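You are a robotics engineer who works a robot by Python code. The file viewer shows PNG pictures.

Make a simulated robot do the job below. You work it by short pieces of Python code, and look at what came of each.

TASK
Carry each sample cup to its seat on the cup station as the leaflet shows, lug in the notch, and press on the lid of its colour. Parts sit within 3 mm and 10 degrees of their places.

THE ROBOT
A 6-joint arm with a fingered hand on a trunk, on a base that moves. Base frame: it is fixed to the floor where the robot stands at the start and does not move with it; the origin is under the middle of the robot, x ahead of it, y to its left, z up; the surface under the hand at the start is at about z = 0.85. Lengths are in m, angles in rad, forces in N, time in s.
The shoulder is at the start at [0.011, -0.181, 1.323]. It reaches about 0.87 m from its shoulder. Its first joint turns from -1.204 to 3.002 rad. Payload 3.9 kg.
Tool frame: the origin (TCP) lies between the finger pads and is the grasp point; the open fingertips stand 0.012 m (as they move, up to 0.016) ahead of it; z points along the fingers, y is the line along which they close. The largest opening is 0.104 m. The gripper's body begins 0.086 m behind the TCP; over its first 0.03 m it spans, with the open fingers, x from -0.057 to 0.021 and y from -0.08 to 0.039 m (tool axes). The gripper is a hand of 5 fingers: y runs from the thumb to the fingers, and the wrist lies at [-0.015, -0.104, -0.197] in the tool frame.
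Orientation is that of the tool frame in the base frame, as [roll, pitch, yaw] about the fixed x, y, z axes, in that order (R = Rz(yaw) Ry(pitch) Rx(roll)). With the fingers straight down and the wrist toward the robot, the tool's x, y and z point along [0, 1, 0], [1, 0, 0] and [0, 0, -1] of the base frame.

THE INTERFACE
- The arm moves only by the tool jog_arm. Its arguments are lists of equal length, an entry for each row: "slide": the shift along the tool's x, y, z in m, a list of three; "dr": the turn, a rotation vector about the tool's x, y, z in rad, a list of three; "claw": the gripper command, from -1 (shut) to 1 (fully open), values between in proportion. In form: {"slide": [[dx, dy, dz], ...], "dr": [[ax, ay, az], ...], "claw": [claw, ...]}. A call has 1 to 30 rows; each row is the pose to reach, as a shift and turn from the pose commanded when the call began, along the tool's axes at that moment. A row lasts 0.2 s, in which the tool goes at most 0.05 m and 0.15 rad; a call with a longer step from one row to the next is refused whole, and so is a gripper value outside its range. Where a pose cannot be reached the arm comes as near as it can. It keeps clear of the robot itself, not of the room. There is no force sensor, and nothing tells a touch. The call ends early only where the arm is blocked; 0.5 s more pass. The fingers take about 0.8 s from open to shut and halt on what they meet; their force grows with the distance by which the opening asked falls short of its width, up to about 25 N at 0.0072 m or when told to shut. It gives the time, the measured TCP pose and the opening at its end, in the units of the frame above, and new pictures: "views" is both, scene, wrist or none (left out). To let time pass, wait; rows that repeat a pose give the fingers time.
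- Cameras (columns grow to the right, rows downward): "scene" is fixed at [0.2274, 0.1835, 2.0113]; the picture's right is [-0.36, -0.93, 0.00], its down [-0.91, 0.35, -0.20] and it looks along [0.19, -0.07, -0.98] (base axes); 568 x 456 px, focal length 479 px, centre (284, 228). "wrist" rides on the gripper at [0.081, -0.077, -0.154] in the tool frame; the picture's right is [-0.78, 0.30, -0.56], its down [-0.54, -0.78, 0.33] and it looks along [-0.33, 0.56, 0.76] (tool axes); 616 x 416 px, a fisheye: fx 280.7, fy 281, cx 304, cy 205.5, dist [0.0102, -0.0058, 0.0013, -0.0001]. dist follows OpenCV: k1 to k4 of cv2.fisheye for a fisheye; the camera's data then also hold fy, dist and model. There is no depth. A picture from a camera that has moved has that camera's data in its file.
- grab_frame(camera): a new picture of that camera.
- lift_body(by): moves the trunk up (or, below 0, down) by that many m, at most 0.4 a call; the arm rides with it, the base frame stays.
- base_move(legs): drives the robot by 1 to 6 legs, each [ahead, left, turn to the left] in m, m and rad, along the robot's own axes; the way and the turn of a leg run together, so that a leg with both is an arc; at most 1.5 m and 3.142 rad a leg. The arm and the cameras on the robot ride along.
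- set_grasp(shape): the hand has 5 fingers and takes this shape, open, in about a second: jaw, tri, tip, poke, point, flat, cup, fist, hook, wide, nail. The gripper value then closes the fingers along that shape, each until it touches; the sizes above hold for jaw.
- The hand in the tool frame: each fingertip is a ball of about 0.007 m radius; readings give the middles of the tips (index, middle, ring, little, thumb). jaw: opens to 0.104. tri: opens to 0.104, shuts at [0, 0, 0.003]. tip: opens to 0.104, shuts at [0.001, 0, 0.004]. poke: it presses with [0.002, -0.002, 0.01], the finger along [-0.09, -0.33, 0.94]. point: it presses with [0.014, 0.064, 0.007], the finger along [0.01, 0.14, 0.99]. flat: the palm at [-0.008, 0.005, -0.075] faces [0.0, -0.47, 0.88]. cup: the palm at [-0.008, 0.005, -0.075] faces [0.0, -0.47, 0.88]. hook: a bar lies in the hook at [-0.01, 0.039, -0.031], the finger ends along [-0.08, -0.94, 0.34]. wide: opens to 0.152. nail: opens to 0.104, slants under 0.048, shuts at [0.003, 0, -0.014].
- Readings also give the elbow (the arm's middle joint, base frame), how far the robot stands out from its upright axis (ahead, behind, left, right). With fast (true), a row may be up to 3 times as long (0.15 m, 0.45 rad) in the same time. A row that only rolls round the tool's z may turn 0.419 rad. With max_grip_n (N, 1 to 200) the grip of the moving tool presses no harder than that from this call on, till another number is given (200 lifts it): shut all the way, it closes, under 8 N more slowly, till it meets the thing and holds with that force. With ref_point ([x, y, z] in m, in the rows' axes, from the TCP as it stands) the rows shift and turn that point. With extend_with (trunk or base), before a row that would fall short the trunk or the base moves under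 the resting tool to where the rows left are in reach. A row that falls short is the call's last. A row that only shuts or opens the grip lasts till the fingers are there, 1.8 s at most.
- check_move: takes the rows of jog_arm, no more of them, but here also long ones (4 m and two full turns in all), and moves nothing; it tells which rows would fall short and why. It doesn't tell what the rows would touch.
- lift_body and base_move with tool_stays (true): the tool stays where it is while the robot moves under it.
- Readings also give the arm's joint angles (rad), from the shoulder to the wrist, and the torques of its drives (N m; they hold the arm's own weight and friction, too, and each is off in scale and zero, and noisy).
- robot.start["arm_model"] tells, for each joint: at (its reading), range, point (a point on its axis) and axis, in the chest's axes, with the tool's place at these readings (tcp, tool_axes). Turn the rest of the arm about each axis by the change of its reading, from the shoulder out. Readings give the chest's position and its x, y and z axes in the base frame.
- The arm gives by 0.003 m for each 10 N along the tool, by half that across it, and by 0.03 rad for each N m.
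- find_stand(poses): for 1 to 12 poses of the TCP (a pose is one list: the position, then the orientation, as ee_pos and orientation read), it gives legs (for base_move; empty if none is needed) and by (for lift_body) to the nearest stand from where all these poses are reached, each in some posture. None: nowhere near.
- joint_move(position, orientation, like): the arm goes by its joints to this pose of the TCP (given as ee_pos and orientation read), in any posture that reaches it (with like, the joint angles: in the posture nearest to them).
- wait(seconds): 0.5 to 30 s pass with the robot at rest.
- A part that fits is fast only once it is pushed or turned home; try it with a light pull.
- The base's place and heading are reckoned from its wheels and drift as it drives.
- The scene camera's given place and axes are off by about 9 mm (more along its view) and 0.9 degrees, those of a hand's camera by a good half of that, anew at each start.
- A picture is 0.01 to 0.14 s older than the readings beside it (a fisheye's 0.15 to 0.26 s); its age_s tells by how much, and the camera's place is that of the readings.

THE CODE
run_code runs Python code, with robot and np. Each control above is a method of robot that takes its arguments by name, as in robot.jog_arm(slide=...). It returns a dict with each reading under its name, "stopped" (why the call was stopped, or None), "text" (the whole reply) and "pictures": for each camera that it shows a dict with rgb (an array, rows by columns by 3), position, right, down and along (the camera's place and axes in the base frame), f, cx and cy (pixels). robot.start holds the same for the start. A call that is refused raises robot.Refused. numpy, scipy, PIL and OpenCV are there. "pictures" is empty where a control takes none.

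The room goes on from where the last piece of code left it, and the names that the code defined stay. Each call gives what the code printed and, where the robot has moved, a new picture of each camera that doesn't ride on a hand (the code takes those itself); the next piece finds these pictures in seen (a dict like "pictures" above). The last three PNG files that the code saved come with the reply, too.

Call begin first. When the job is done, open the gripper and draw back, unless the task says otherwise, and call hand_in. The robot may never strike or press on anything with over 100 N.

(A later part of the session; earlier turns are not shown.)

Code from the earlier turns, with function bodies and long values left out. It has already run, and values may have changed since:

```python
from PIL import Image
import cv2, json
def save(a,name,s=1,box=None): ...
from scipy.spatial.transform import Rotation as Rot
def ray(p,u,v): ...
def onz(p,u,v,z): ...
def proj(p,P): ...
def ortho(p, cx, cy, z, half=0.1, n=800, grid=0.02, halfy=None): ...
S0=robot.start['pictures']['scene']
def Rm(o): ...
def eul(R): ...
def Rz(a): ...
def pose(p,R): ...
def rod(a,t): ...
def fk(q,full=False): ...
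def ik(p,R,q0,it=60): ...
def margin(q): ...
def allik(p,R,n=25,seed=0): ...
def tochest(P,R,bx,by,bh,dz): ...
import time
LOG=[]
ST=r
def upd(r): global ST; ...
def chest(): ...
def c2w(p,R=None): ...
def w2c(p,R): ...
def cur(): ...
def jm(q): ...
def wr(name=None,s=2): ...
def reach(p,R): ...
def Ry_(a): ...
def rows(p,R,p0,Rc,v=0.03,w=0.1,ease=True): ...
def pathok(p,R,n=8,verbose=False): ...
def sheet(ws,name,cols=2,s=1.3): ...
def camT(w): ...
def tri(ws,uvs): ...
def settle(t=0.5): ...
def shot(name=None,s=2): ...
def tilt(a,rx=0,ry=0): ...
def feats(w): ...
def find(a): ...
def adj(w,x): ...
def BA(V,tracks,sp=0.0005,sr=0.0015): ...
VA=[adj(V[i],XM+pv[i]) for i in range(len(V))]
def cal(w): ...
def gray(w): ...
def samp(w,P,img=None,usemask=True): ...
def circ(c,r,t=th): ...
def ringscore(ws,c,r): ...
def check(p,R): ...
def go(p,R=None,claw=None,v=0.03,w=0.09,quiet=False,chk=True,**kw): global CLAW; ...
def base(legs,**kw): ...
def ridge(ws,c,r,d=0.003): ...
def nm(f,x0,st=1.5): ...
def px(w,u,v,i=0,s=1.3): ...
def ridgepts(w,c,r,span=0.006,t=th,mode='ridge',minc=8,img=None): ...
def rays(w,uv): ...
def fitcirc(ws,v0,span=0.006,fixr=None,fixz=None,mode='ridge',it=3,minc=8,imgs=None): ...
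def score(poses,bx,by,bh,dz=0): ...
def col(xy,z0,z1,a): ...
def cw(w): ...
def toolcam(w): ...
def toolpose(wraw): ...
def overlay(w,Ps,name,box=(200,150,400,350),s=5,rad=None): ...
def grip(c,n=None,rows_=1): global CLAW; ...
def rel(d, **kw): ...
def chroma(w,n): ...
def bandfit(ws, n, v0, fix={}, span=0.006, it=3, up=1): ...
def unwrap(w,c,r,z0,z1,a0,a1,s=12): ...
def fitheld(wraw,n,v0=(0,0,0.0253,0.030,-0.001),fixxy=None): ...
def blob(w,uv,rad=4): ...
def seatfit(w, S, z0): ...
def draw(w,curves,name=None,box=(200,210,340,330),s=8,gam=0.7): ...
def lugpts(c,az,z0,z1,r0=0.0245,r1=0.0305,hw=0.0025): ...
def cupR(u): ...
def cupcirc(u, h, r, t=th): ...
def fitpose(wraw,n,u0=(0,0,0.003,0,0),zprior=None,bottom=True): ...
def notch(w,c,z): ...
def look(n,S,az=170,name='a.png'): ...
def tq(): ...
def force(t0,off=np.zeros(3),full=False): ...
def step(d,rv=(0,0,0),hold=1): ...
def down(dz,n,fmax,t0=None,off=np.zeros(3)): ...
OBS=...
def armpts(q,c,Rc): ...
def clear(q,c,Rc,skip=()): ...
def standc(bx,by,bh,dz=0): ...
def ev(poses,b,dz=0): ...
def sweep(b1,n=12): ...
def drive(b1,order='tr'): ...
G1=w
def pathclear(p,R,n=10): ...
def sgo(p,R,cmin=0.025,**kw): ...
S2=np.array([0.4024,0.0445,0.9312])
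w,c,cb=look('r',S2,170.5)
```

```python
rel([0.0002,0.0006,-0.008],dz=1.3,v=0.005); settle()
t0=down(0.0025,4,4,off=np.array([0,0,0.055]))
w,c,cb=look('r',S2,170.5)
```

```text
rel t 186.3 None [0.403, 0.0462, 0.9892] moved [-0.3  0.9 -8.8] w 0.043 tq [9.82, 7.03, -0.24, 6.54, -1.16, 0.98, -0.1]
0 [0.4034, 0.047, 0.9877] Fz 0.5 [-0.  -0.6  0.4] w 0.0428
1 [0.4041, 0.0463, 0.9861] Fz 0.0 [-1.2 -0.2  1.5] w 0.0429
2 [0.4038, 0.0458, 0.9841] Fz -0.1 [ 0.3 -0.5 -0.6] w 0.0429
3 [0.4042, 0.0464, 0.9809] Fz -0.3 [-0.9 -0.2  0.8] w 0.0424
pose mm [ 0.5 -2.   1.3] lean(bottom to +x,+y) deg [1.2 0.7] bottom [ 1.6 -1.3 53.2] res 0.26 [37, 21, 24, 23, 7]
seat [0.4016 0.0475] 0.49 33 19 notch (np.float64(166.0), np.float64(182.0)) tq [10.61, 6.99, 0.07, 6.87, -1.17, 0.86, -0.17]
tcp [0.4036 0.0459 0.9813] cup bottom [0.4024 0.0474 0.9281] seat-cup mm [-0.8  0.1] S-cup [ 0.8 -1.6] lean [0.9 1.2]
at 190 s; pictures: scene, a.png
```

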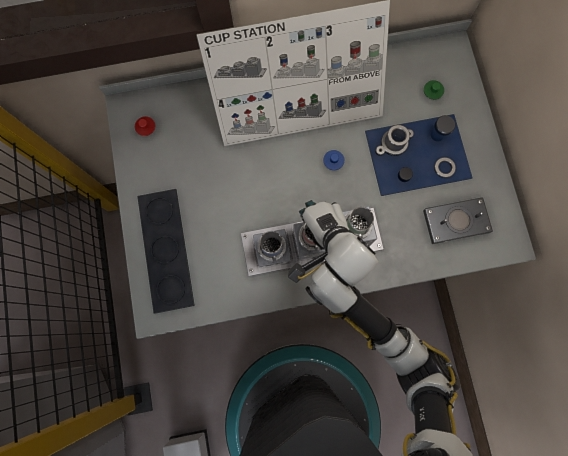

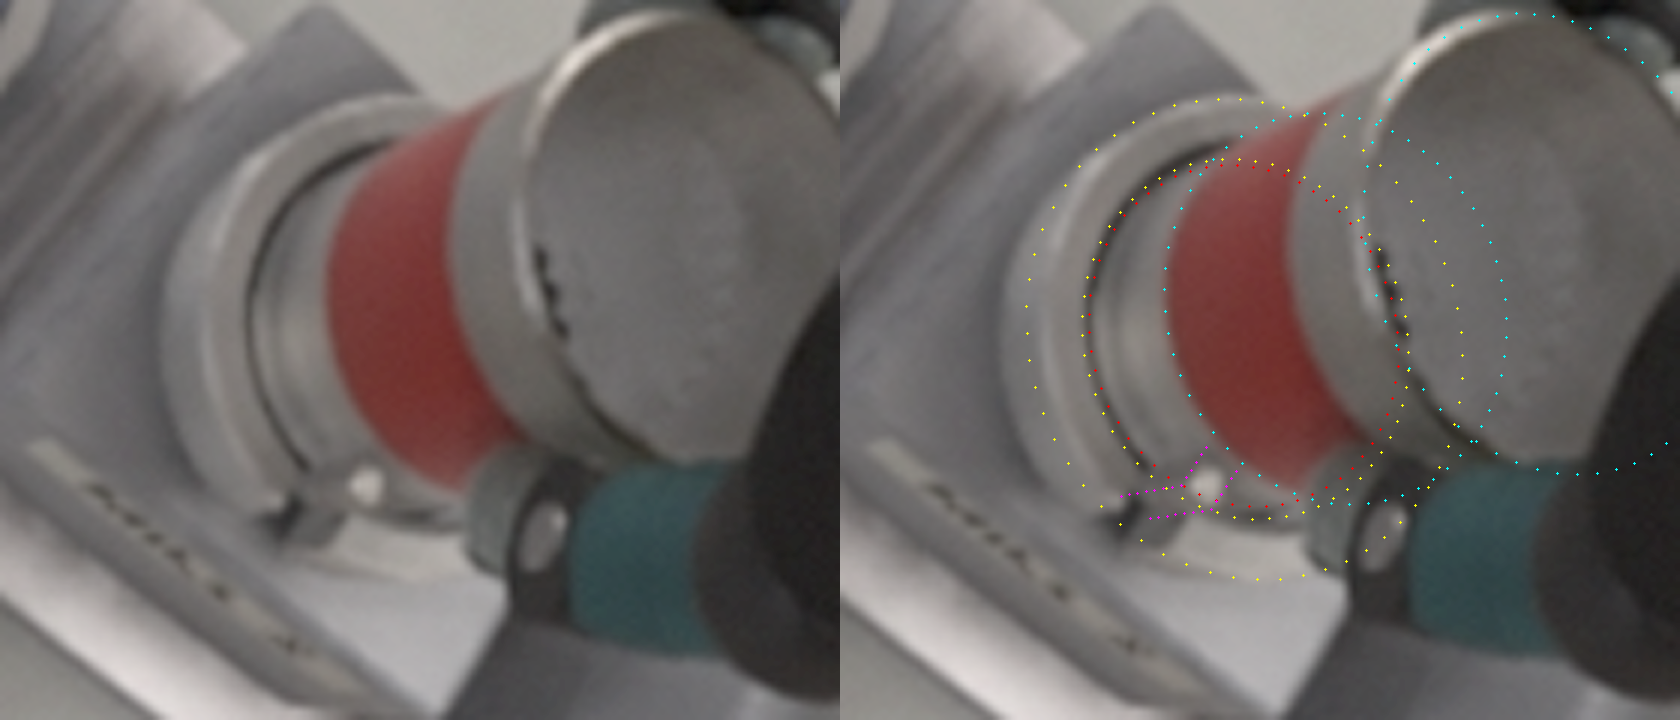

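```python
down(0.002,9,6,t0=t0,off=np.array([0,0,0.055]))
w,c,cb=look('r',S2,170.5)
```

```text
0 [0.4035, 0.046, 0.9793] Fz 0.4 [-0.8 -0.3  1.4] w 0.0424
1 [0.4037, 0.0446, 0.9758] Fz -0.0 [-0.8 -0.4  0.9] w 0.0424
2 [0.4027, 0.0465, 0.9738] Fz -0.2 [-0.5  0.   0.4] w 0.0424
3 [0.4048, 0.0456, 0.9722] Fz -0.2 [-0.8 -0.1  0.8] w 0.0424
4 [0.4044, 0.0472, 0.9712] Fz 0.4 [-1.3  0.1  2. ] w 0.0424
5 [0.4044, 0.0471, 0.9707] Fz 4.7 [-0.9  0.8  6.1] w 0.042
6 [0.4027, 0.0463, 0.9699] Fz 7.1 [ 0.1 -0.1  6.9] w 0.0417
pose mm [-0.1 -1.2  1.2] lean(bottom to +x,+y) deg [-1.5  1.7] bottom [-1.5  0.4 53.1] res 0.23 [35, 13, 23, 30, 5]
seat [0.4016 0.0474] 0.54 30 19 notch (np.float64(166.5), np.float64(182.5)) tq [6.99, 5.94, -0.3, 4.16, -0.69, 0.31, -0.26]
tcp [0.4037 0.0462 0.9712] cup bottom [0.4045 0.0448 0.9181] seat-cup mm [-2.9  2.6] S-cup [-1.3  1. ] lean [ 2.2 -1.4]
at 194 s; pictures: scene, a.png
```

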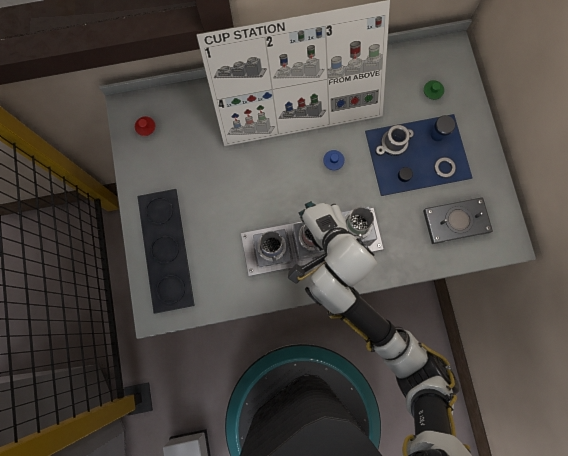

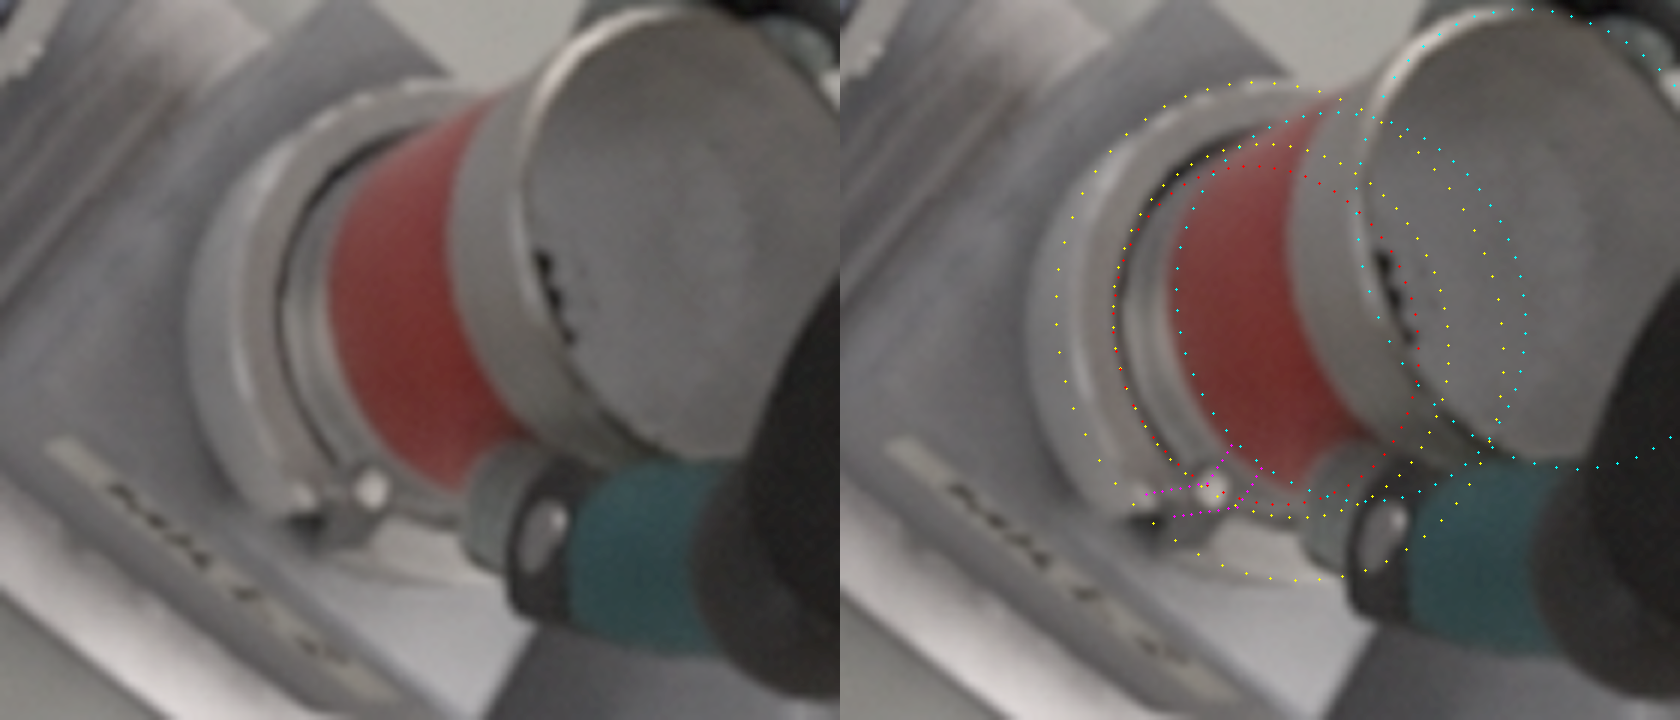

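```python
step([0,0,0.002]); grip(cw(0.056)); grip(cw(0.074))
rel([0,0,0.08],v=0.015)
OBS['red']=(0.403,0.046,0.989,0.027)
U_=[shot()]
for P,a in (([0.47,0.02,1.07],0),([0.48,-0.06,1.08],20),([0.46,0.08,1.06],40),([0.53,-0.04,1.06],-10)):
    try: sgo(P,Ry_(a)); U_.append(shot())
    except Exception as e: print(e)
UA=[cal(w) for w in U_]
RIM={}
for n,c in (('b',[0.4205,0.144,0.9515]),('r',[0.403,0.046,0.987]),('g',[0.385,-0.052,1.0225])):
    v,e,k=fitcirc(UA,[*c,0.0249]); print(n,v.round(4),e,k); RIM[n]=v
sheet(U_[1:],'a.png')
```

```text
grip 196.2 None w 0.0565 [[0.0086, 0.0351, 0.0044], [-0.0092, 0.0362, 0.0026], [-0.0253, -0.0071, -0.0568], [-0.0371, -0.0077, -0.0635], [-0.0003, -0.0358, 0.0031]] [0.4038, 0.0469, 0.9686]
grip 196.9 None w 0.0732 [[0.0095, 0.0441, 0.004], [-0.0091, 0.0434, 0.0044], [-0.0254, -0.0074, -0.0549], [-0.0368, -0.0078, -0.0624], [0.0001, -0.0452, 0.0031]] [0.4039, 0.0468, 0.9687]
rel t 199.1 None [0.4026, 0.0459, 1.0476] moved [-1.3 -0.9 78.9] w 0.0732 tq [10.63, 8.17, -0.21, 5.86, -0.79, 0.66, -0.03]
clear (0.117, 'palm', 'green')
t 201.1 pos [0.47, 0.0198, 1.0712] err [ 0.  -0.2  1.2] deg [ 0.11  0.09 -0.27] w 0.0732 q [0.396, 0.548, 0.0, 1.967, 0.365, -1.71, 0.415]
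clear (0.129, 'fore', 'green')
t 203.2 pos [0.4815, -0.0583, 1.0779] err [ 1.5  1.7 -2.1] deg [-0.14  0.05  0.12] w 0.0732 q [0.265, 1.035, 0.0, 1.843, 0.997, -1.328, 0.175]
clear (0.126, 'fore', 'green')
t 205.7 pos [0.4587, 0.0795, 1.0596] err [-1.3 -0.5 -0.4] deg [ 0.06 -0.07  0.12] w 0.0732 q [0.419, 0.586, 0.0, 1.941, 0.817, -1.637, -0.113]
clear (0.103, 'fore', 'green')
t 210.3 pos [0.5303, -0.0387, 1.06] err [0.3 1.3 0. ] deg [ 0.1  -0.11 -0.02] w 0.0732 q [0.518, 0.576, 0.0, 1.662, 0.302, -1.578, 0.424]
b [0.4207 0.143  0.951  0.0247] 0.54 [50, 55, 57, 49, 34]
r [0.4042 0.0447 0.9867 0.0252] 0.86 [53, 57, 59, 58, 50]
g [ 0.3859 -0.0545  1.0209  0.0252] 0.85 [33, 50, 60, 0, 0]
at 211 s; pictures: scene, a.png
```

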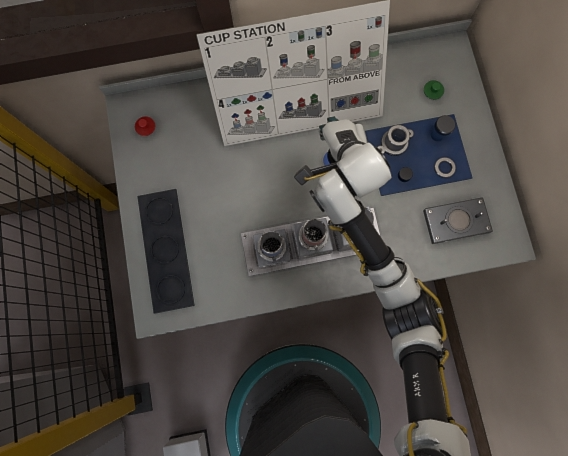

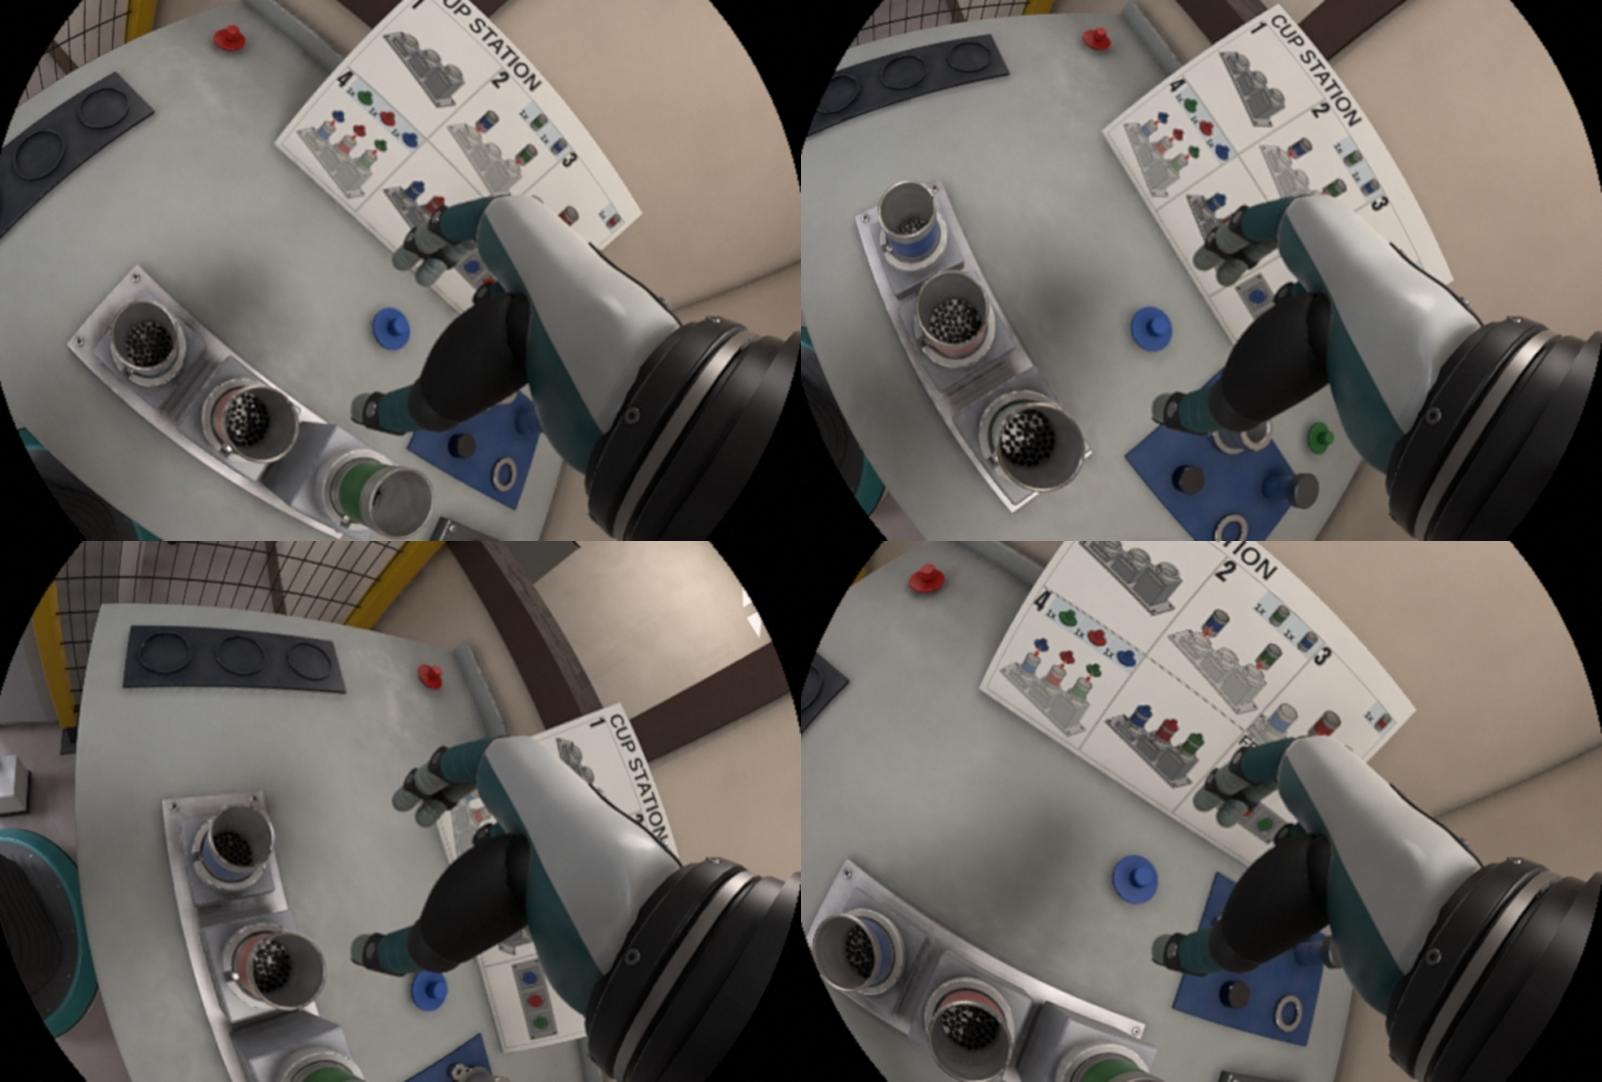

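```python
def lidview(w,c,half=0.04,n=500,z=None):
    # perspective crop centred on the lid, upright
    o=np.array(w['position']); d=np.array(c)-o; L=np.linalg.norm(d); d/=L; r=np.cross(d,[0,0,1.]); r/=np.linalg.norm(r); dn=np.cross(d,r)
    s=np.linspace(-half,half,n); P=np.array(c)+s[None,:,None]*r+s[:,None,None]*dn; uv=proj(w,P).astype(np.float32)
    im=cv2.remap(w['rgb'],uv[...,0],uv[...,1],cv2.INTER_CUBIC); im=(255*(im/255.)**0.7).astype(np.uint8)
    cv2.putText(im,'el %.0f'%np.degrees(np.arcsin(-d[2])),(5,15),0,0.5,(255,255,0),1); return im
LB=np.array([0.5805,-0.084,0.862]); LR=np.array([0.834,0.336,0.862]); LG=np.array([0.66,-0.40,0.862])
sheet([lidview(UA[2],LB),lidview(UA[4],LB),lidview(VA[1],LB),lidview(UA[4],LR),lidview(G1,LR),lidview(UA[0],LR)],'a.png',3,1)
for b in ((-0.11,0.25,16),(-0.11,0.25,8),(-0.11,0.25,0),(-0.05,0.25,10),(-0.05,0.25,0),(-0.02,0.25,5),(-0.02,0.15,10),(-0.02,0.15,20)):
  for a in (-20,0,20):
    print(b,a,ev(col(LB,0.872,1.0,a),b),ev(col(LB,0.872,1.0,a),b,-0.05))
```

```text
(-0.11, 0.25, 16) -20 (0.22, (-0.006, 'fore', 'green')) (0.39, (-0.019, 'fore', 'green'))
(-0.11, 0.25, 16) 0 (0.22, (0.002, 'fore', 'green')) (0.39, (-0.013, 'fore', 'green'))
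(-0.11, 0.25, 16) 20 (0.07, (0.023, 'cam', 'green')) (0.28, (0.004, 'fore', 'green'))
(-0.11, 0.25, 8) -20 (-0.02, (0.006, 'fore', 'green')) (0.19, (-0.008, 'fore', 'green'))
(-0.11, 0.25, 8) 0 (-0.03, (0.014, 'fore', 'green')) (0.19, (-0.004, 'fore', 'green'))
(-0.11, 0.25, 8) 20 None (0.02, (0.017, 'fore', 'green'))
(-0.11, 0.25, 0) -20 None (-0.09, (0.005, 'fore', 'green'))
(-0.11, 0.25, 0) 0 None (-0.11, (0.011, 'fore', 'green'))
(-0.11, 0.25, 0) 20 None None
(-0.05, 0.25, 10) -20 (0.44, (-0.015, 'fore', 'green')) (0.45, (-0.027, 'fore', 'green'))
(-0.05, 0.25, 10) 0 (0.51, (-0.009, 'fore', 'green')) (0.52, (-0.024, 'fore', 'green'))
(-0.05, 0.25, 10) 20 (0.43, (0.008, 'fore', 'green')) (0.53, (-0.012, 'fore', 'green'))
(-0.05, 0.25, 0) -20 (0.23, (-0.002, 'fore', 'green')) (0.24, (-0.011, 'fore', 'green'))
(-0.05, 0.25, 0) 0 (0.29, (0.001, 'fore', 'green')) (0.32, (-0.015, 'fore', 'green'))
(-0.05, 0.25, 0) 20 (0.17, (0.019, 'fore', 'green')) (0.35, (-0.003, 'fore', 'green'))
(-0.02, 0.25, 5) -20 (0.35, (-0.015, 'fore', 'green')) (0.38, (-0.024, 'fore', 'green'))
(-0.02, 0.25, 5) 0 (0.44, (-0.011, 'fore', 'green')) (0.46, (-0.029, 'fore', 'green'))
(-0.02, 0.25, 5) 20 (0.51, (0.002, 'fore', 'green')) (0.47, (-0.018, 'fore', 'green'))
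(-0.02, 0.15, 10) -20 (0.23, (-0.03, 'fore', 'green')) (0.24, (-0.039, 'fore', 'green'))
(-0.02, 0.15, 10) 0 (0.32, (-0.022, 'fore', 'green')) (0.34, (-0.036, 'fore', 'green'))
(-0.02, 0.15, 10) 20 (0.41, (-0.009, 'fore', 'green')) (0.39, (-0.022, 'fore', 'green'))
(-0.02, 0.15, 20) -20 (0.41, (-0.037, 'fore', 'green')) (0.27, (-0.049, 'fore', 'green'))
(-0.02, 0.15, 20) 0 (0.56, (-0.026, 'fore', 'green')) (0.45, (-0.038, 'fore', 'green'))
(-0.02, 0.15, 20) 20 (0.66, (-0.006, 'fore', 'green')) (0.6, (-0.011, 'fore', 'green'))
at 211 s; pictures: a.png
```

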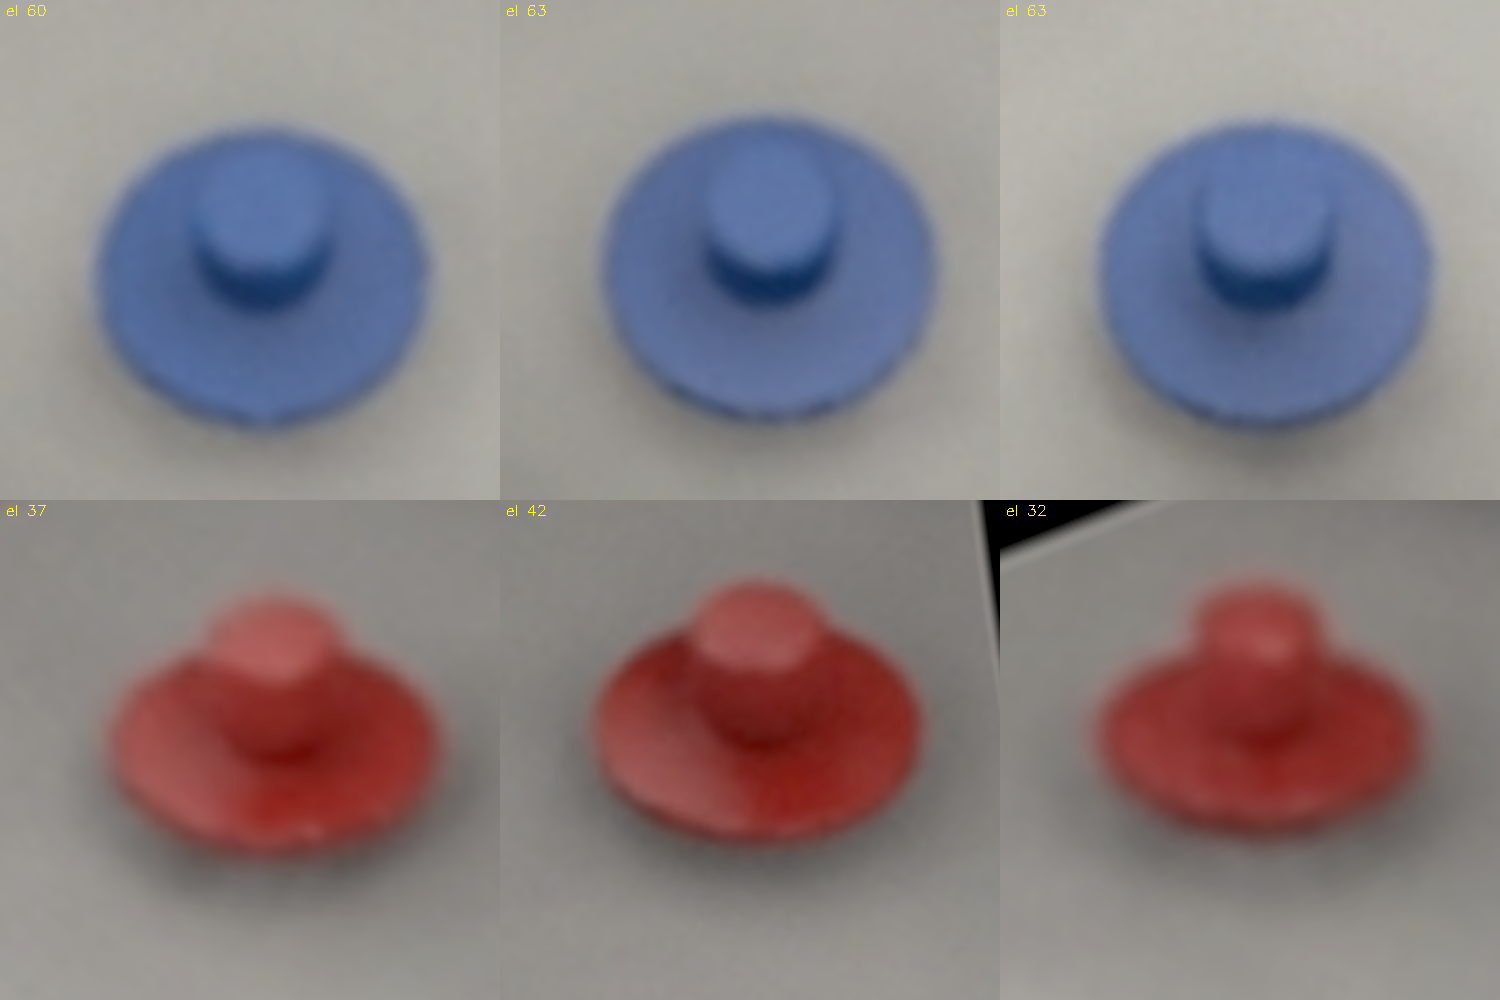

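```python
S1p=seen['scene']
print('table corners',onz(S0,536,260,0.85).round(3),onz(S0,474,36,0.85).round(3),'baseboard',onz(S0,435,282,0).round(3),onz(S0,452,365,0).round(3))
for nm_,uvs in dict(pump=((397,133),None),).items(): pass
print('pump top',tri([VA[1],VA[2],VA[4]],[px(0,1260,272,1),px(0,432,857,2),px(0,548,1560,4)]).round(3))
print('post top',tri([VA[3],VA[6],UA[2]],[px(0,1325,1057,3),px(0,477,498,0),px(0,1305,490,1)]).round(3))
print('green lid',tri([VA[3],VA[6],UA[2],S0],[px(0,1345,1013,3),px(0,486,443,0),px(0,1319,437,1),(434,90)]).round(3))
print('red lid',tri([G1,UA[4],UA[0]],[(746/2,773/2),px(0,927,582,3),proj(UA[0],LR)]).round(3))
```

```text
table corners [ 0.155 -0.448  0.85 ] [ 0.76  -0.572  0.85 ] baseboard [ 0.171 -0.473  0.   ] [-0.159 -0.397  0.   ]
pump top [ 0.565 -0.246  0.907]
post top [ 0.548 -0.367  0.912]
green lid [ 0.652 -0.392  0.871]
red lid [0.844 0.338 0.855]
at 211 s; pictures: none, as the robot has not moved
```

```python
OBS['pump']=(0.565,-0.246,0.915,0.04); OBS['post']=(0.548,-0.367,0.92,0.025)
nW=np.array([0.18,0.984,0]); nF=np.array([0.985,-0.174,0])
# leaflet plane
La=np.array([0.716,0.162,0.853]); Lb=np.array([0.859,0.140,1.112]); Lc=np.array([0.792,-0.274,1.113])
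Lu=(Lb-La); Lv=(Lc-Lb)
def dleaf(P):
    d=P-La; s=np.clip(d@Lu/(Lu@Lu),0,1); t=np.clip(d@Lv/(Lv@Lv),0,1); return np.linalg.norm(d-s*Lu-t*Lv)
_clear=clear
def clear(q,c,Rc,skip=()):
    best=_clear(q,c,Rc,skip)
    for P,r,nm_ in armpts(q,c,Rc):
        d=P@nW+0.425-r
        if d<best[0]: best=(round(float(d),3),nm_,'wall')
        d=dleaf(P)-r
        if d<best[0]: best=(round(float(d),3),nm_,'leaflet')
    return best
def search(L,bxs,bys,hs,yaws,dzs=(0,),z0=0.872,z1=1.0,top=14):
    out=[]
    for bx in bxs:
      for by in bys:
        for h in hs:
          c,Rc=standc(bx,by,h); pc=Rc.T@(np.array([*L[:2],0.9])-c)
          if not(-0.6<pc[1]<0.0 and pc[0]>0.3): continue
          for a in yaws:
            if not -60<=a-h<=80: continue
            for dz in dzs:
              e=ev(col(L,z0,z1,a),(bx,by,h),dz)
              if e and e[0]>0.12: out.append((min(e[1][0],e[0]/4),(bx,by,h),a,dz,e))
    out.sort(key=lambda o:-o[0])
    for o in out[:top]: print(o)
    return out
t=time.time()
o1=search(LB,(-0.1,-0.03,0.03),(-0.05,0.05,0.15,0.25,0.3),range(-20,51,10),(-40,-20,0,20,40,60,80))
print(time.time()-t)
```

```text
(0.065, (-0.1, -0.05, 40), 80, 0, (0.38, (0.065, 'palm', 'pump')))
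(0.065, (-0.1, -0.05, 50), 80, 0, (0.55, (0.065, 'palm', 'pump')))
(0.065, (-0.1, 0.05, 40), 80, 0, (0.32, (0.065, 'palm', 'pump')))
(0.065, (-0.03, -0.05, 30), 80, 0, (0.39, (0.065, 'palm', 'pump')))
(0.065, (-0.03, 0.05, 30), 80, 0, (0.56, (0.065, 'palm', 'pump')))
(0.065, (-0.03, 0.15, 30), 80, 0, (0.49, (0.065, 'palm', 'pump')))
(0.065, (0.03, -0.05, 30), 80, 0, (0.46, (0.065, 'palm', 'pump')))
(0.063, (0.03, 0.05, 20), 80, 0, (0.35, (0.063, 'fore', 'green')))
(0.062, (-0.03, -0.05, 20), 80, 0, (0.26, (0.062, 'fore', 'green')))
(0.059, (0.03, 0.05, 30), 80, 0, (0.61, (0.059, 'upper', 'wall')))
(0.056, (0.03, 0.15, 20), 80, 0, (0.52, (0.056, 'fore', 'green')))
(0.0525, (0.03, -0.05, 20), 80, 0, (0.21, (0.065, 'palm', 'pump')))
(0.049, (-0.03, -0.05, 40), 80, 0, (0.74, (0.049, 'fore', 'wall')))
(0.047, (-0.03, 0.05, 20), 80, 0, (0.29, (0.047, 'fore', 'green')))
12.146653413772583
at 211 s; pictures: none, as the robot has not moved
```

```python
def lidfit(ws,n,v0,**kw): return fitcirc(ws,v0,span=0.007,mode='fall',minc=5,imgs=[chroma(w,n) for w in ws],**kw)
ws=[VA[i] for i in (0,1,2,3,6,7,8)]
print(lidfit(ws,'b',[0.5805,-0.084,0.858,0.0262])); print(lidfit([UA[1],UA[2],UA[4]],'b',[0.5805,-0.084,0.858,0.0262]))
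print(lidfit([G1,UA[4],UA[0],UA[3]],'r',[0.842,0.338,0.858,0.0262]))
sgo([0.50,-0.03,1.11],Ry_(40))
print(sweep((-0.03,0.15,30)))
```

```text
(array([ 0.57745838, -0.08401291,  0.85903876,  0.02704927]), np.float64(0.32), [55, 60, 60, 60, 60, 38, 45])
(array([ 0.57653925, -0.08462539,  0.86138652,  0.02683431]), np.float64(0.32), [60, 60, 60])
(array([0.84080285, 0.33647615, 0.86087569, 0.02714902]), np.float64(0.98), [55, 56, 53, 53])
clear (0.103, 'fore', 'green')
t 214.1 pos [0.4992, -0.0292, 1.1106] err [-0.8  0.8  0.6] deg [-0.29 -0.19 -0.23] w 0.0732 q [0.548, 0.88, 0.0, 1.691, 1.112, -1.564, -0.248]
((0.096, 'fore', 'green'), array([0.631, 0.025, 1.116]))
at 214 s; pictures: scene
```

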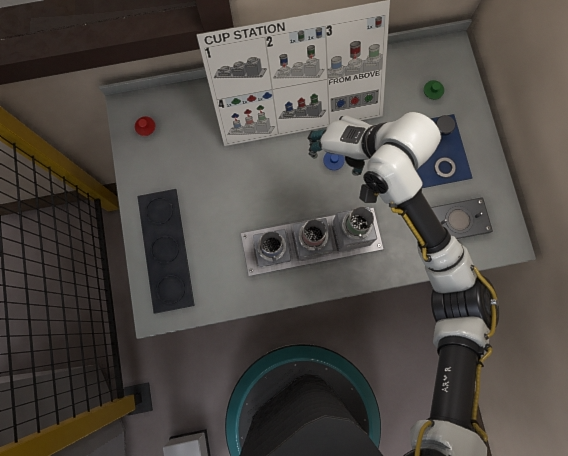

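```python
drive((-0.03,0.15,30),'rt')
LB=np.array([0.577,-0.0843,0.860])
sgo([*LB[:2],1.03],Ry_(80),claw=cw(0.05))
w=cal(shot('b.png')); print(lidfit([w],'b',[*LB,0.027],fixz=0.860))
print(pathclear([*LB[:2],0.878],Ry_(80)))
sgo([*LB[:2],0.93],Ry_(80),v=0.02)
w=cal(shot('a.png')); print(lidfit([w],'b',[*LB,0.027],fixz=0.860),lidfit([w],'b',[*LB,0.027],fixr=0.0268)); print(ST['fingertips'])
```

```text
base [-0.0284, 0.1473, 0.518] None [0.6344, 0.0147, 1.1104] [0.582, 0.312, 0.284, 0.543]
clear (0.097, 'upper', 'green')
t 219.0 pos [0.576, -0.0826, 1.0299] err [-1.   1.7 -0.1] deg [ 0.09 -0.02  0.05] w 0.0495 q [0.105, 1.3, 0.0, 1.564, 1.808, -1.265, -0.941]
(array([ 0.57903653, -0.08665084,  0.86      ,  0.02700231]), np.float64(0.17), [60])
(0.069, 'palm', 'pump')
clear (0.091, 'cam', 'green')
t 221.5 pos [0.5776, -0.0843, 0.9298] err [ 0.6  0.  -0.2] deg [ 0.04  0.11 -0.06] w 0.0496 q [0.136, 1.047, 0.0, 1.408, 1.593, -1.293, -1.084]
(array([ 0.57785948, -0.08578261,  0.86      ,  0.02701555]), np.float64(0.17), [60]) (array([ 0.5770269 , -0.0863521 ,  0.86197739,  0.0268    ]), np.float64(0.17), [60])
[[0.0092, 0.0317, 0.0039], [-0.0089, 0.0316, 0.0044], [-0.0254, -0.0074, -0.0549], [-0.0359, -0.0085, -0.061], [-0.0002, -0.033, 0.0025]]
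at 222 s; pictures: scene, b.png, a.png
```

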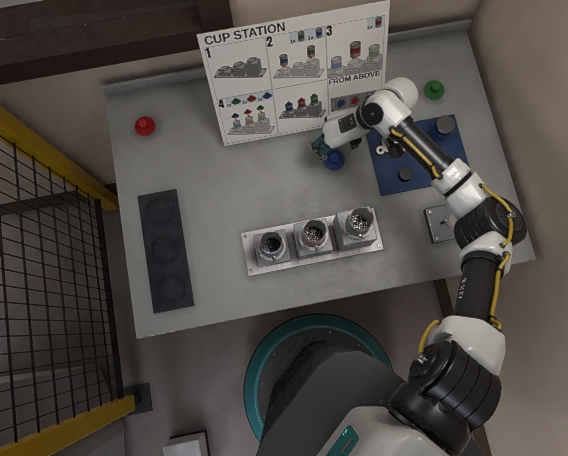

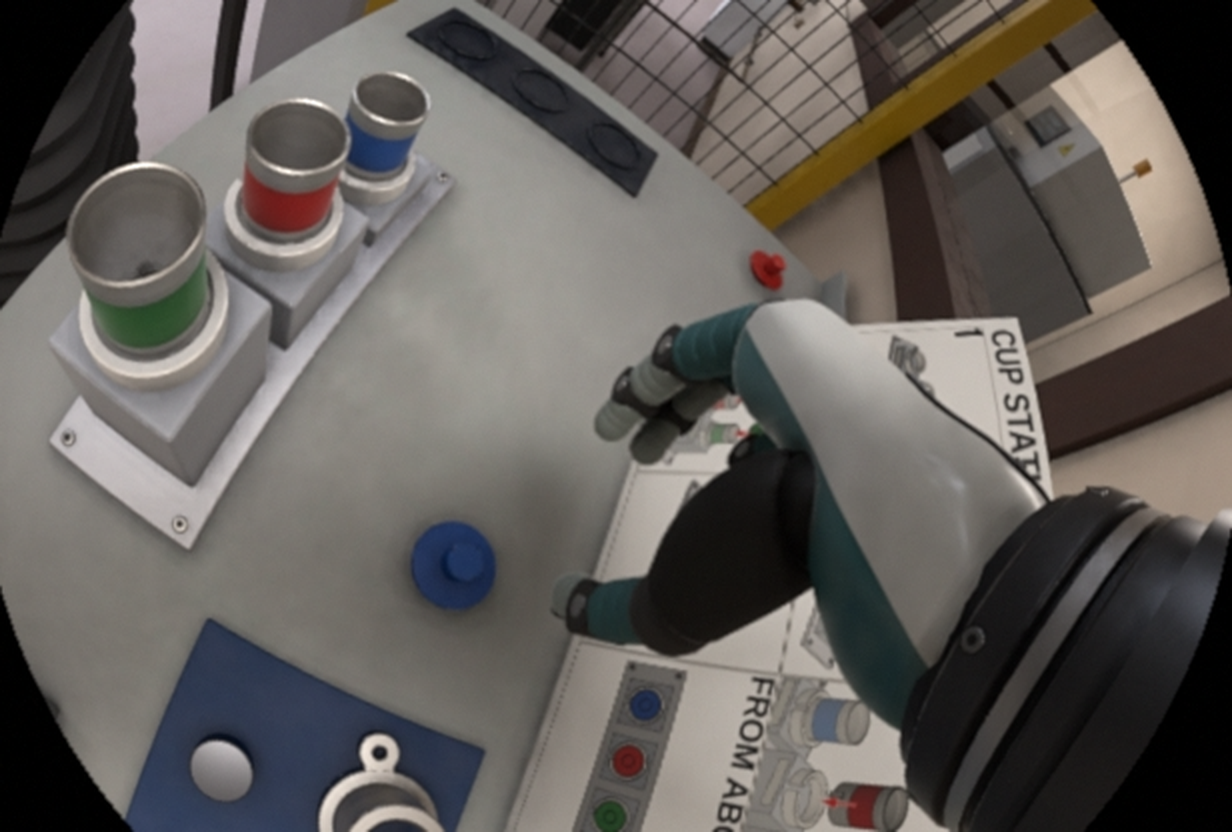

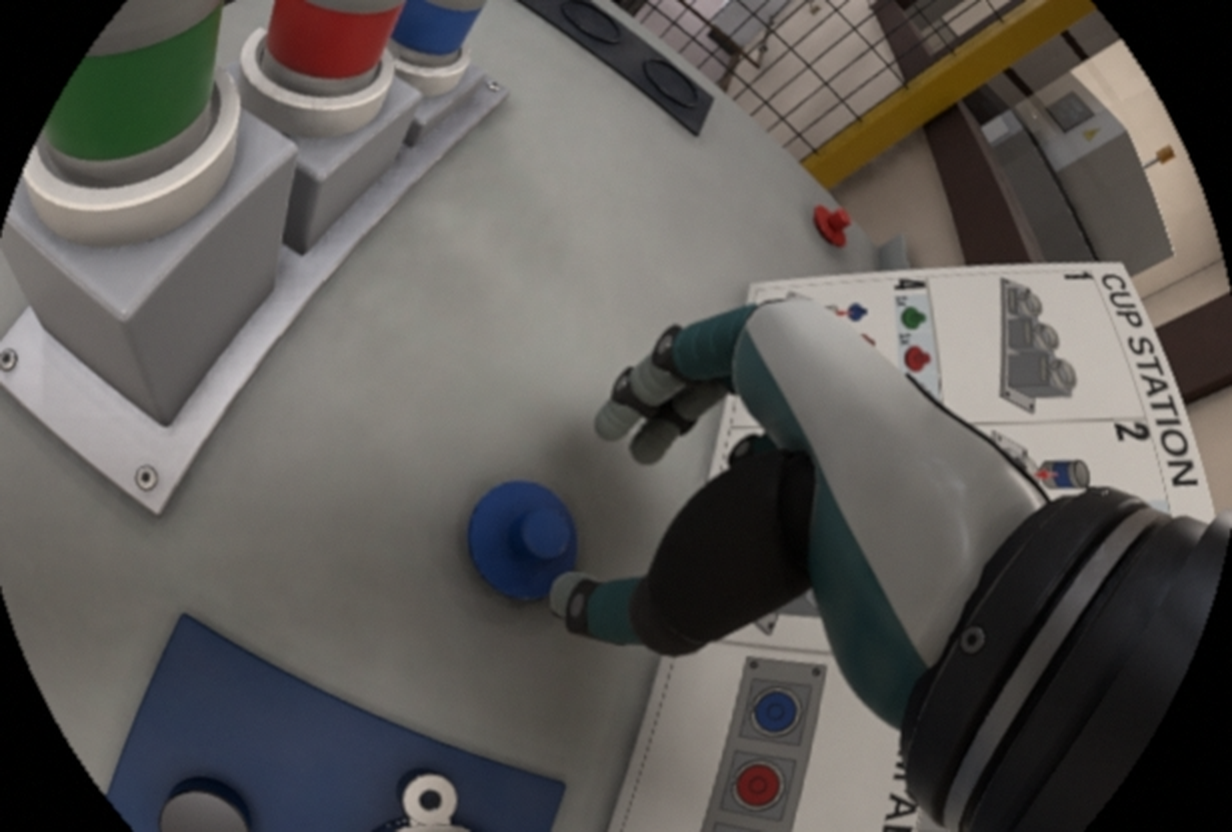

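```python
LB[:2]=[0.5777,-0.0858]
sgo([*LB[:2],0.895],Ry_(80),v=0.012,claw=cw(0.045))
w=cal(shot()); v=lidfit([w],'b',[*LB,0.027],fixz=0.860)[0]; print(v,toolpose(LOG[-1])[0])
def lidcurves(v,zk=0.022,zb=0.005):
    return [(circ(v[:3],0.0268),(255,255,0)),(circ(v[:3]+[0,0,zk],0.0103),(255,0,0)),(circ(v[:3]+[0,0,zb],0.0103),(0,255,0))]
i1=draw(w,[],box=(230,200,330,310),s=8,gam=0.5); i2=draw(w,lidcurves(v),box=(230,200,330,310),s=8,gam=0.5); Image.fromarray(np.hstack([i1,i2])).save('a.png')
```

```text
clear (0.077, 'cam', 'green')
t 223.5 pos [0.5772, -0.0871, 0.8949] err [-0.5 -1.3 -0.1] deg [ 0.04  0.11 -0.06] w 0.0454 q [0.168, 0.963, 0.0, 1.318, 1.527, -1.299, -1.162]
[ 0.5777 -0.0858  0.86    0.027 ] [ 0.57720663 -0.08633383  0.89481323]
at 224 s; pictures: scene, a.png
```

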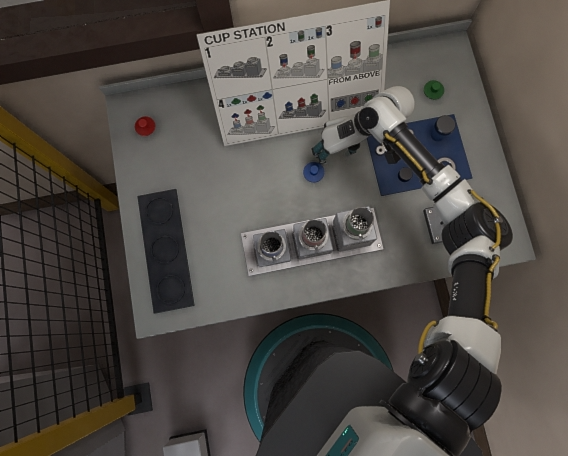

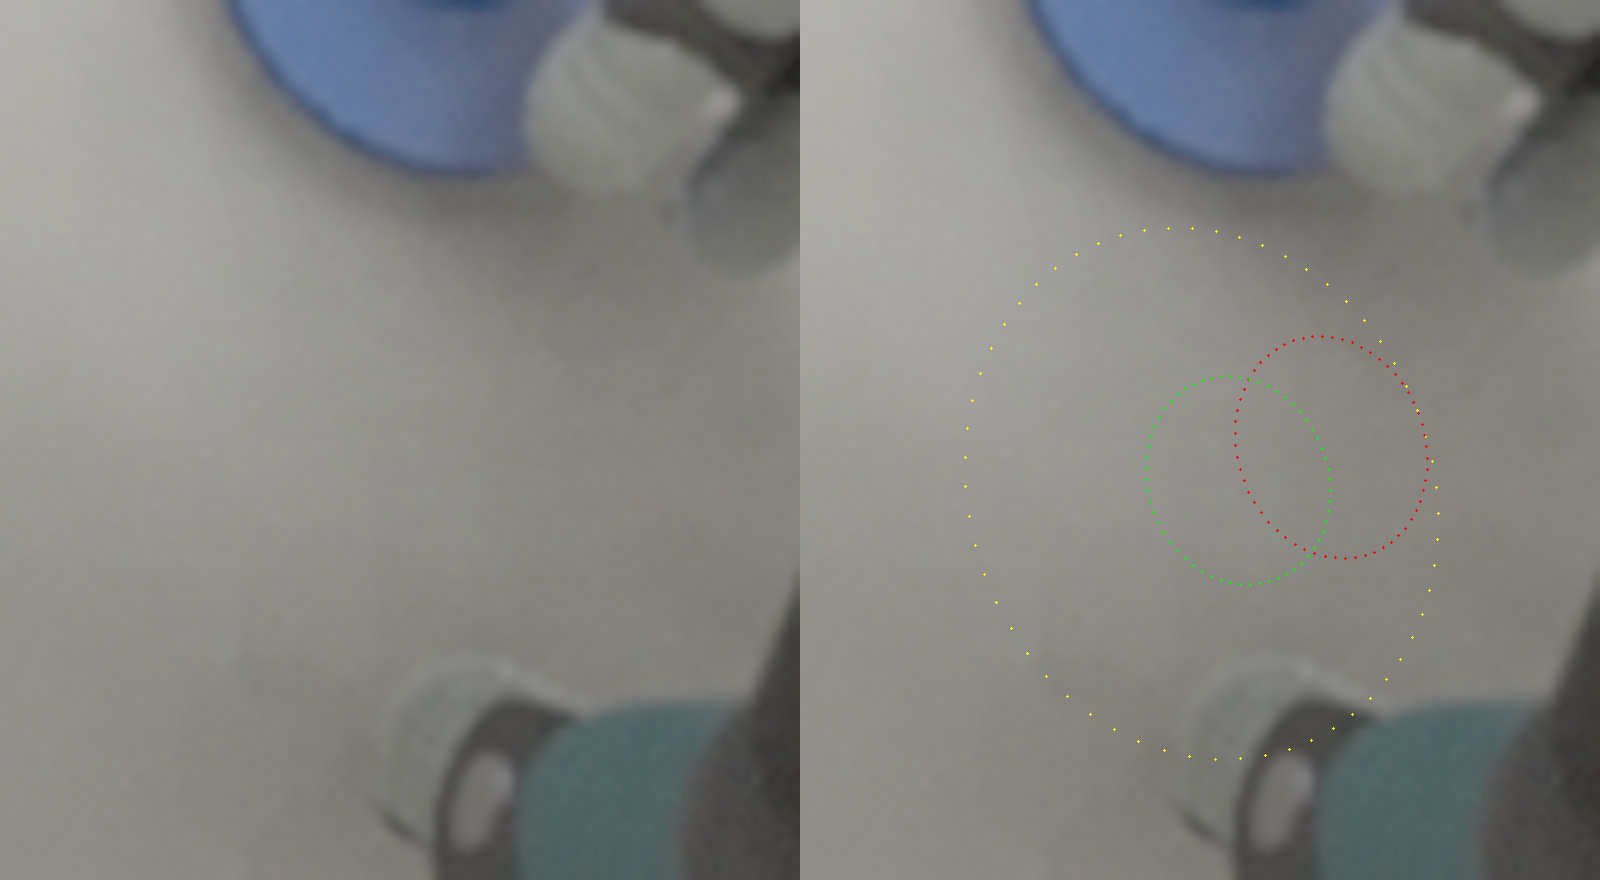

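```python
save(LOG[-1]['rgb'],'a.png',2); print(ST['text'])
sc=robot.grab_frame(camera='scene')['pictures']['scene']
d=np.abs(sc['rgb'].astype(int)-S1p['rgb'].astype(int)).max(2).astype(np.uint8)
save(np.hstack([S0['rgb'][60:300,230:520],sc['rgb'][60:300,230:520]]),'b.png',3)
w=cal(LOG[-1]); print(onz(w,285,188,0.86))
```

```text
time_s: 224.0
ee_pos: [0.5773, -0.087, 0.8949]
orientation: [-3.142, 0.0, 2.966]
width: 0.0454
shape: tri
fingertips: [[0.0089, 0.0293, 0.0039], [-0.0087, 0.03, 0.0032], [-0.0254, -0.0074, -0.0549], [-0.0366, -0.0079, -0.0613], [0.0, -0.0309, 0.0037]]
joint angles: [0.168, 0.963, 0.0, 1.319, 1.527, -1.299, -1.162]
joint torques: [9.07, 15.08, -0.1, 4.02, -0.07, 0.47, -0.17]
elbow: [0.2591, -0.2097, 1.1443]
trunk travel left (down, up): [-0.425, 0.032]
robot x, y, heading: [-0.0285, 0.1474, 0.518]
stands out: [0.471, 0.312, 0.284, 0.649]
chest position: [-0.0499, 0.1303, 1.3223]
chest axes: [[0.8683, 0.496, -0.0037], [-0.4959, 0.8683, 0.0042], [0.0053, -0.0018, 1.0]]
[ 0.56730492 -0.02214629  0.86      ]
at 224 s; pictures: a.png, b.png
```

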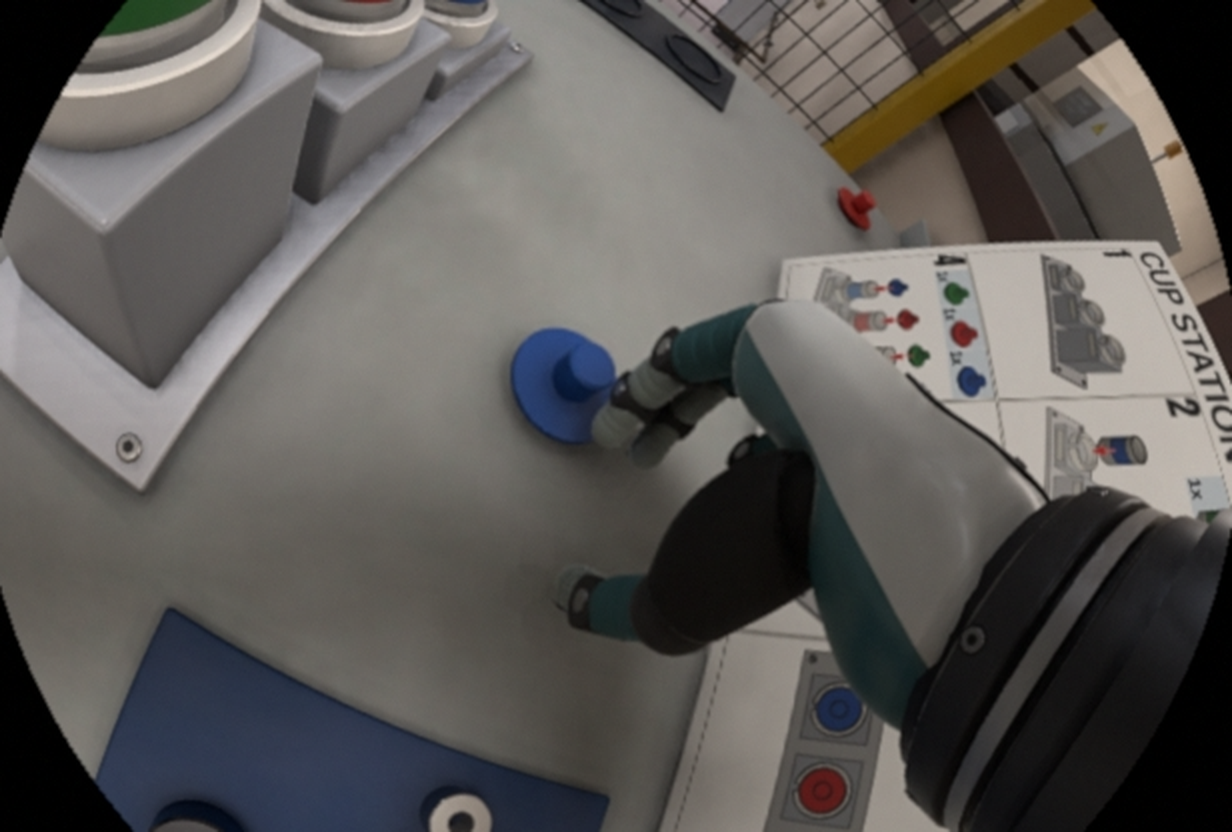

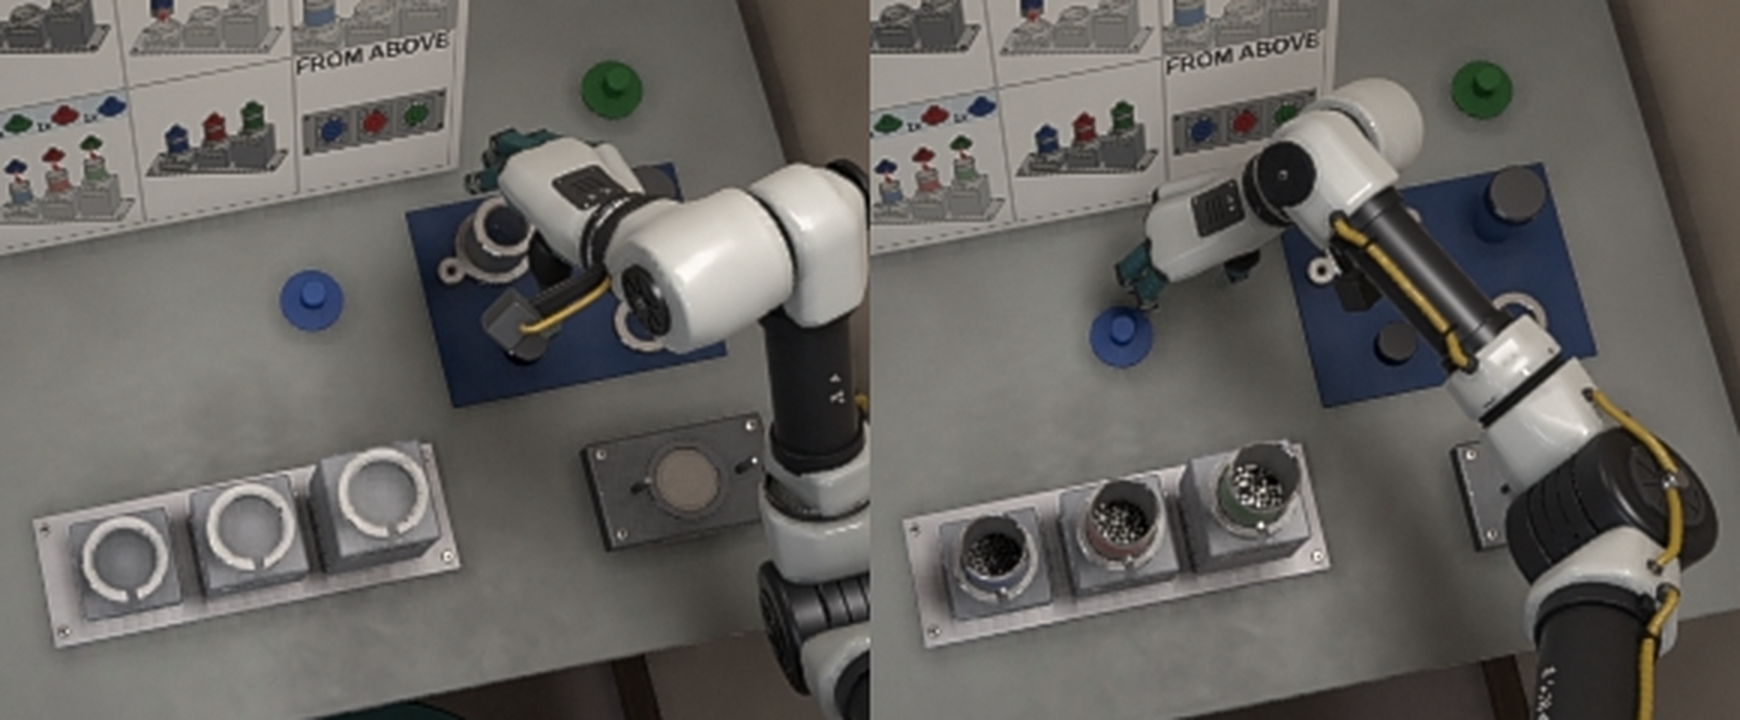

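```python
rel([0,0,0.04],v=0.015)
w=cal(shot()); v=lidfit([w],'b',[0.567,-0.022,0.86,0.027],fixz=0.860); print(v)
settle(2); w=cal(wr('a.png')); v=lidfit([w],'b',v[0],fixz=0.860); print(v); LB[:2]=v[0][:2]
i1=draw(w,[],box=(210,150,330,260),s=7,gam=0.5); i2=draw(w,lidcurves(v[0]),box=(210,150,330,260),s=7,gam=0.5); Image.fromarray(np.hstack([i1,i2])).save('b.png')
for a in (80,90,100): print(a,ev(col(LB,0.876,0.95,a),(-0.0285,0.1474,29.7)))
```

```text
rel t 226.1 None [0.5789, -0.0846, 0.9347] moved [ 1.6  2.4 39.8] w 0.0454 tq [10.14, 14.82, -0.07, 3.33, -0.13, 0.44, -0.15]
(array([ 0.56733418, -0.02613127,  0.86      ,  0.02702329]), np.float64(0.16), [60])
(array([ 0.56727907, -0.02606671,  0.86      ,  0.02706426]), np.float64(0.17), [60])
80 (0.7, (0.029, 'cam', 'green'))
90 (0.53, (0.036, 'fore', 'green'))
100 (0.37, (0.026, 'fore', 'green'))
at 229 s; pictures: scene, a.png, b.png
```

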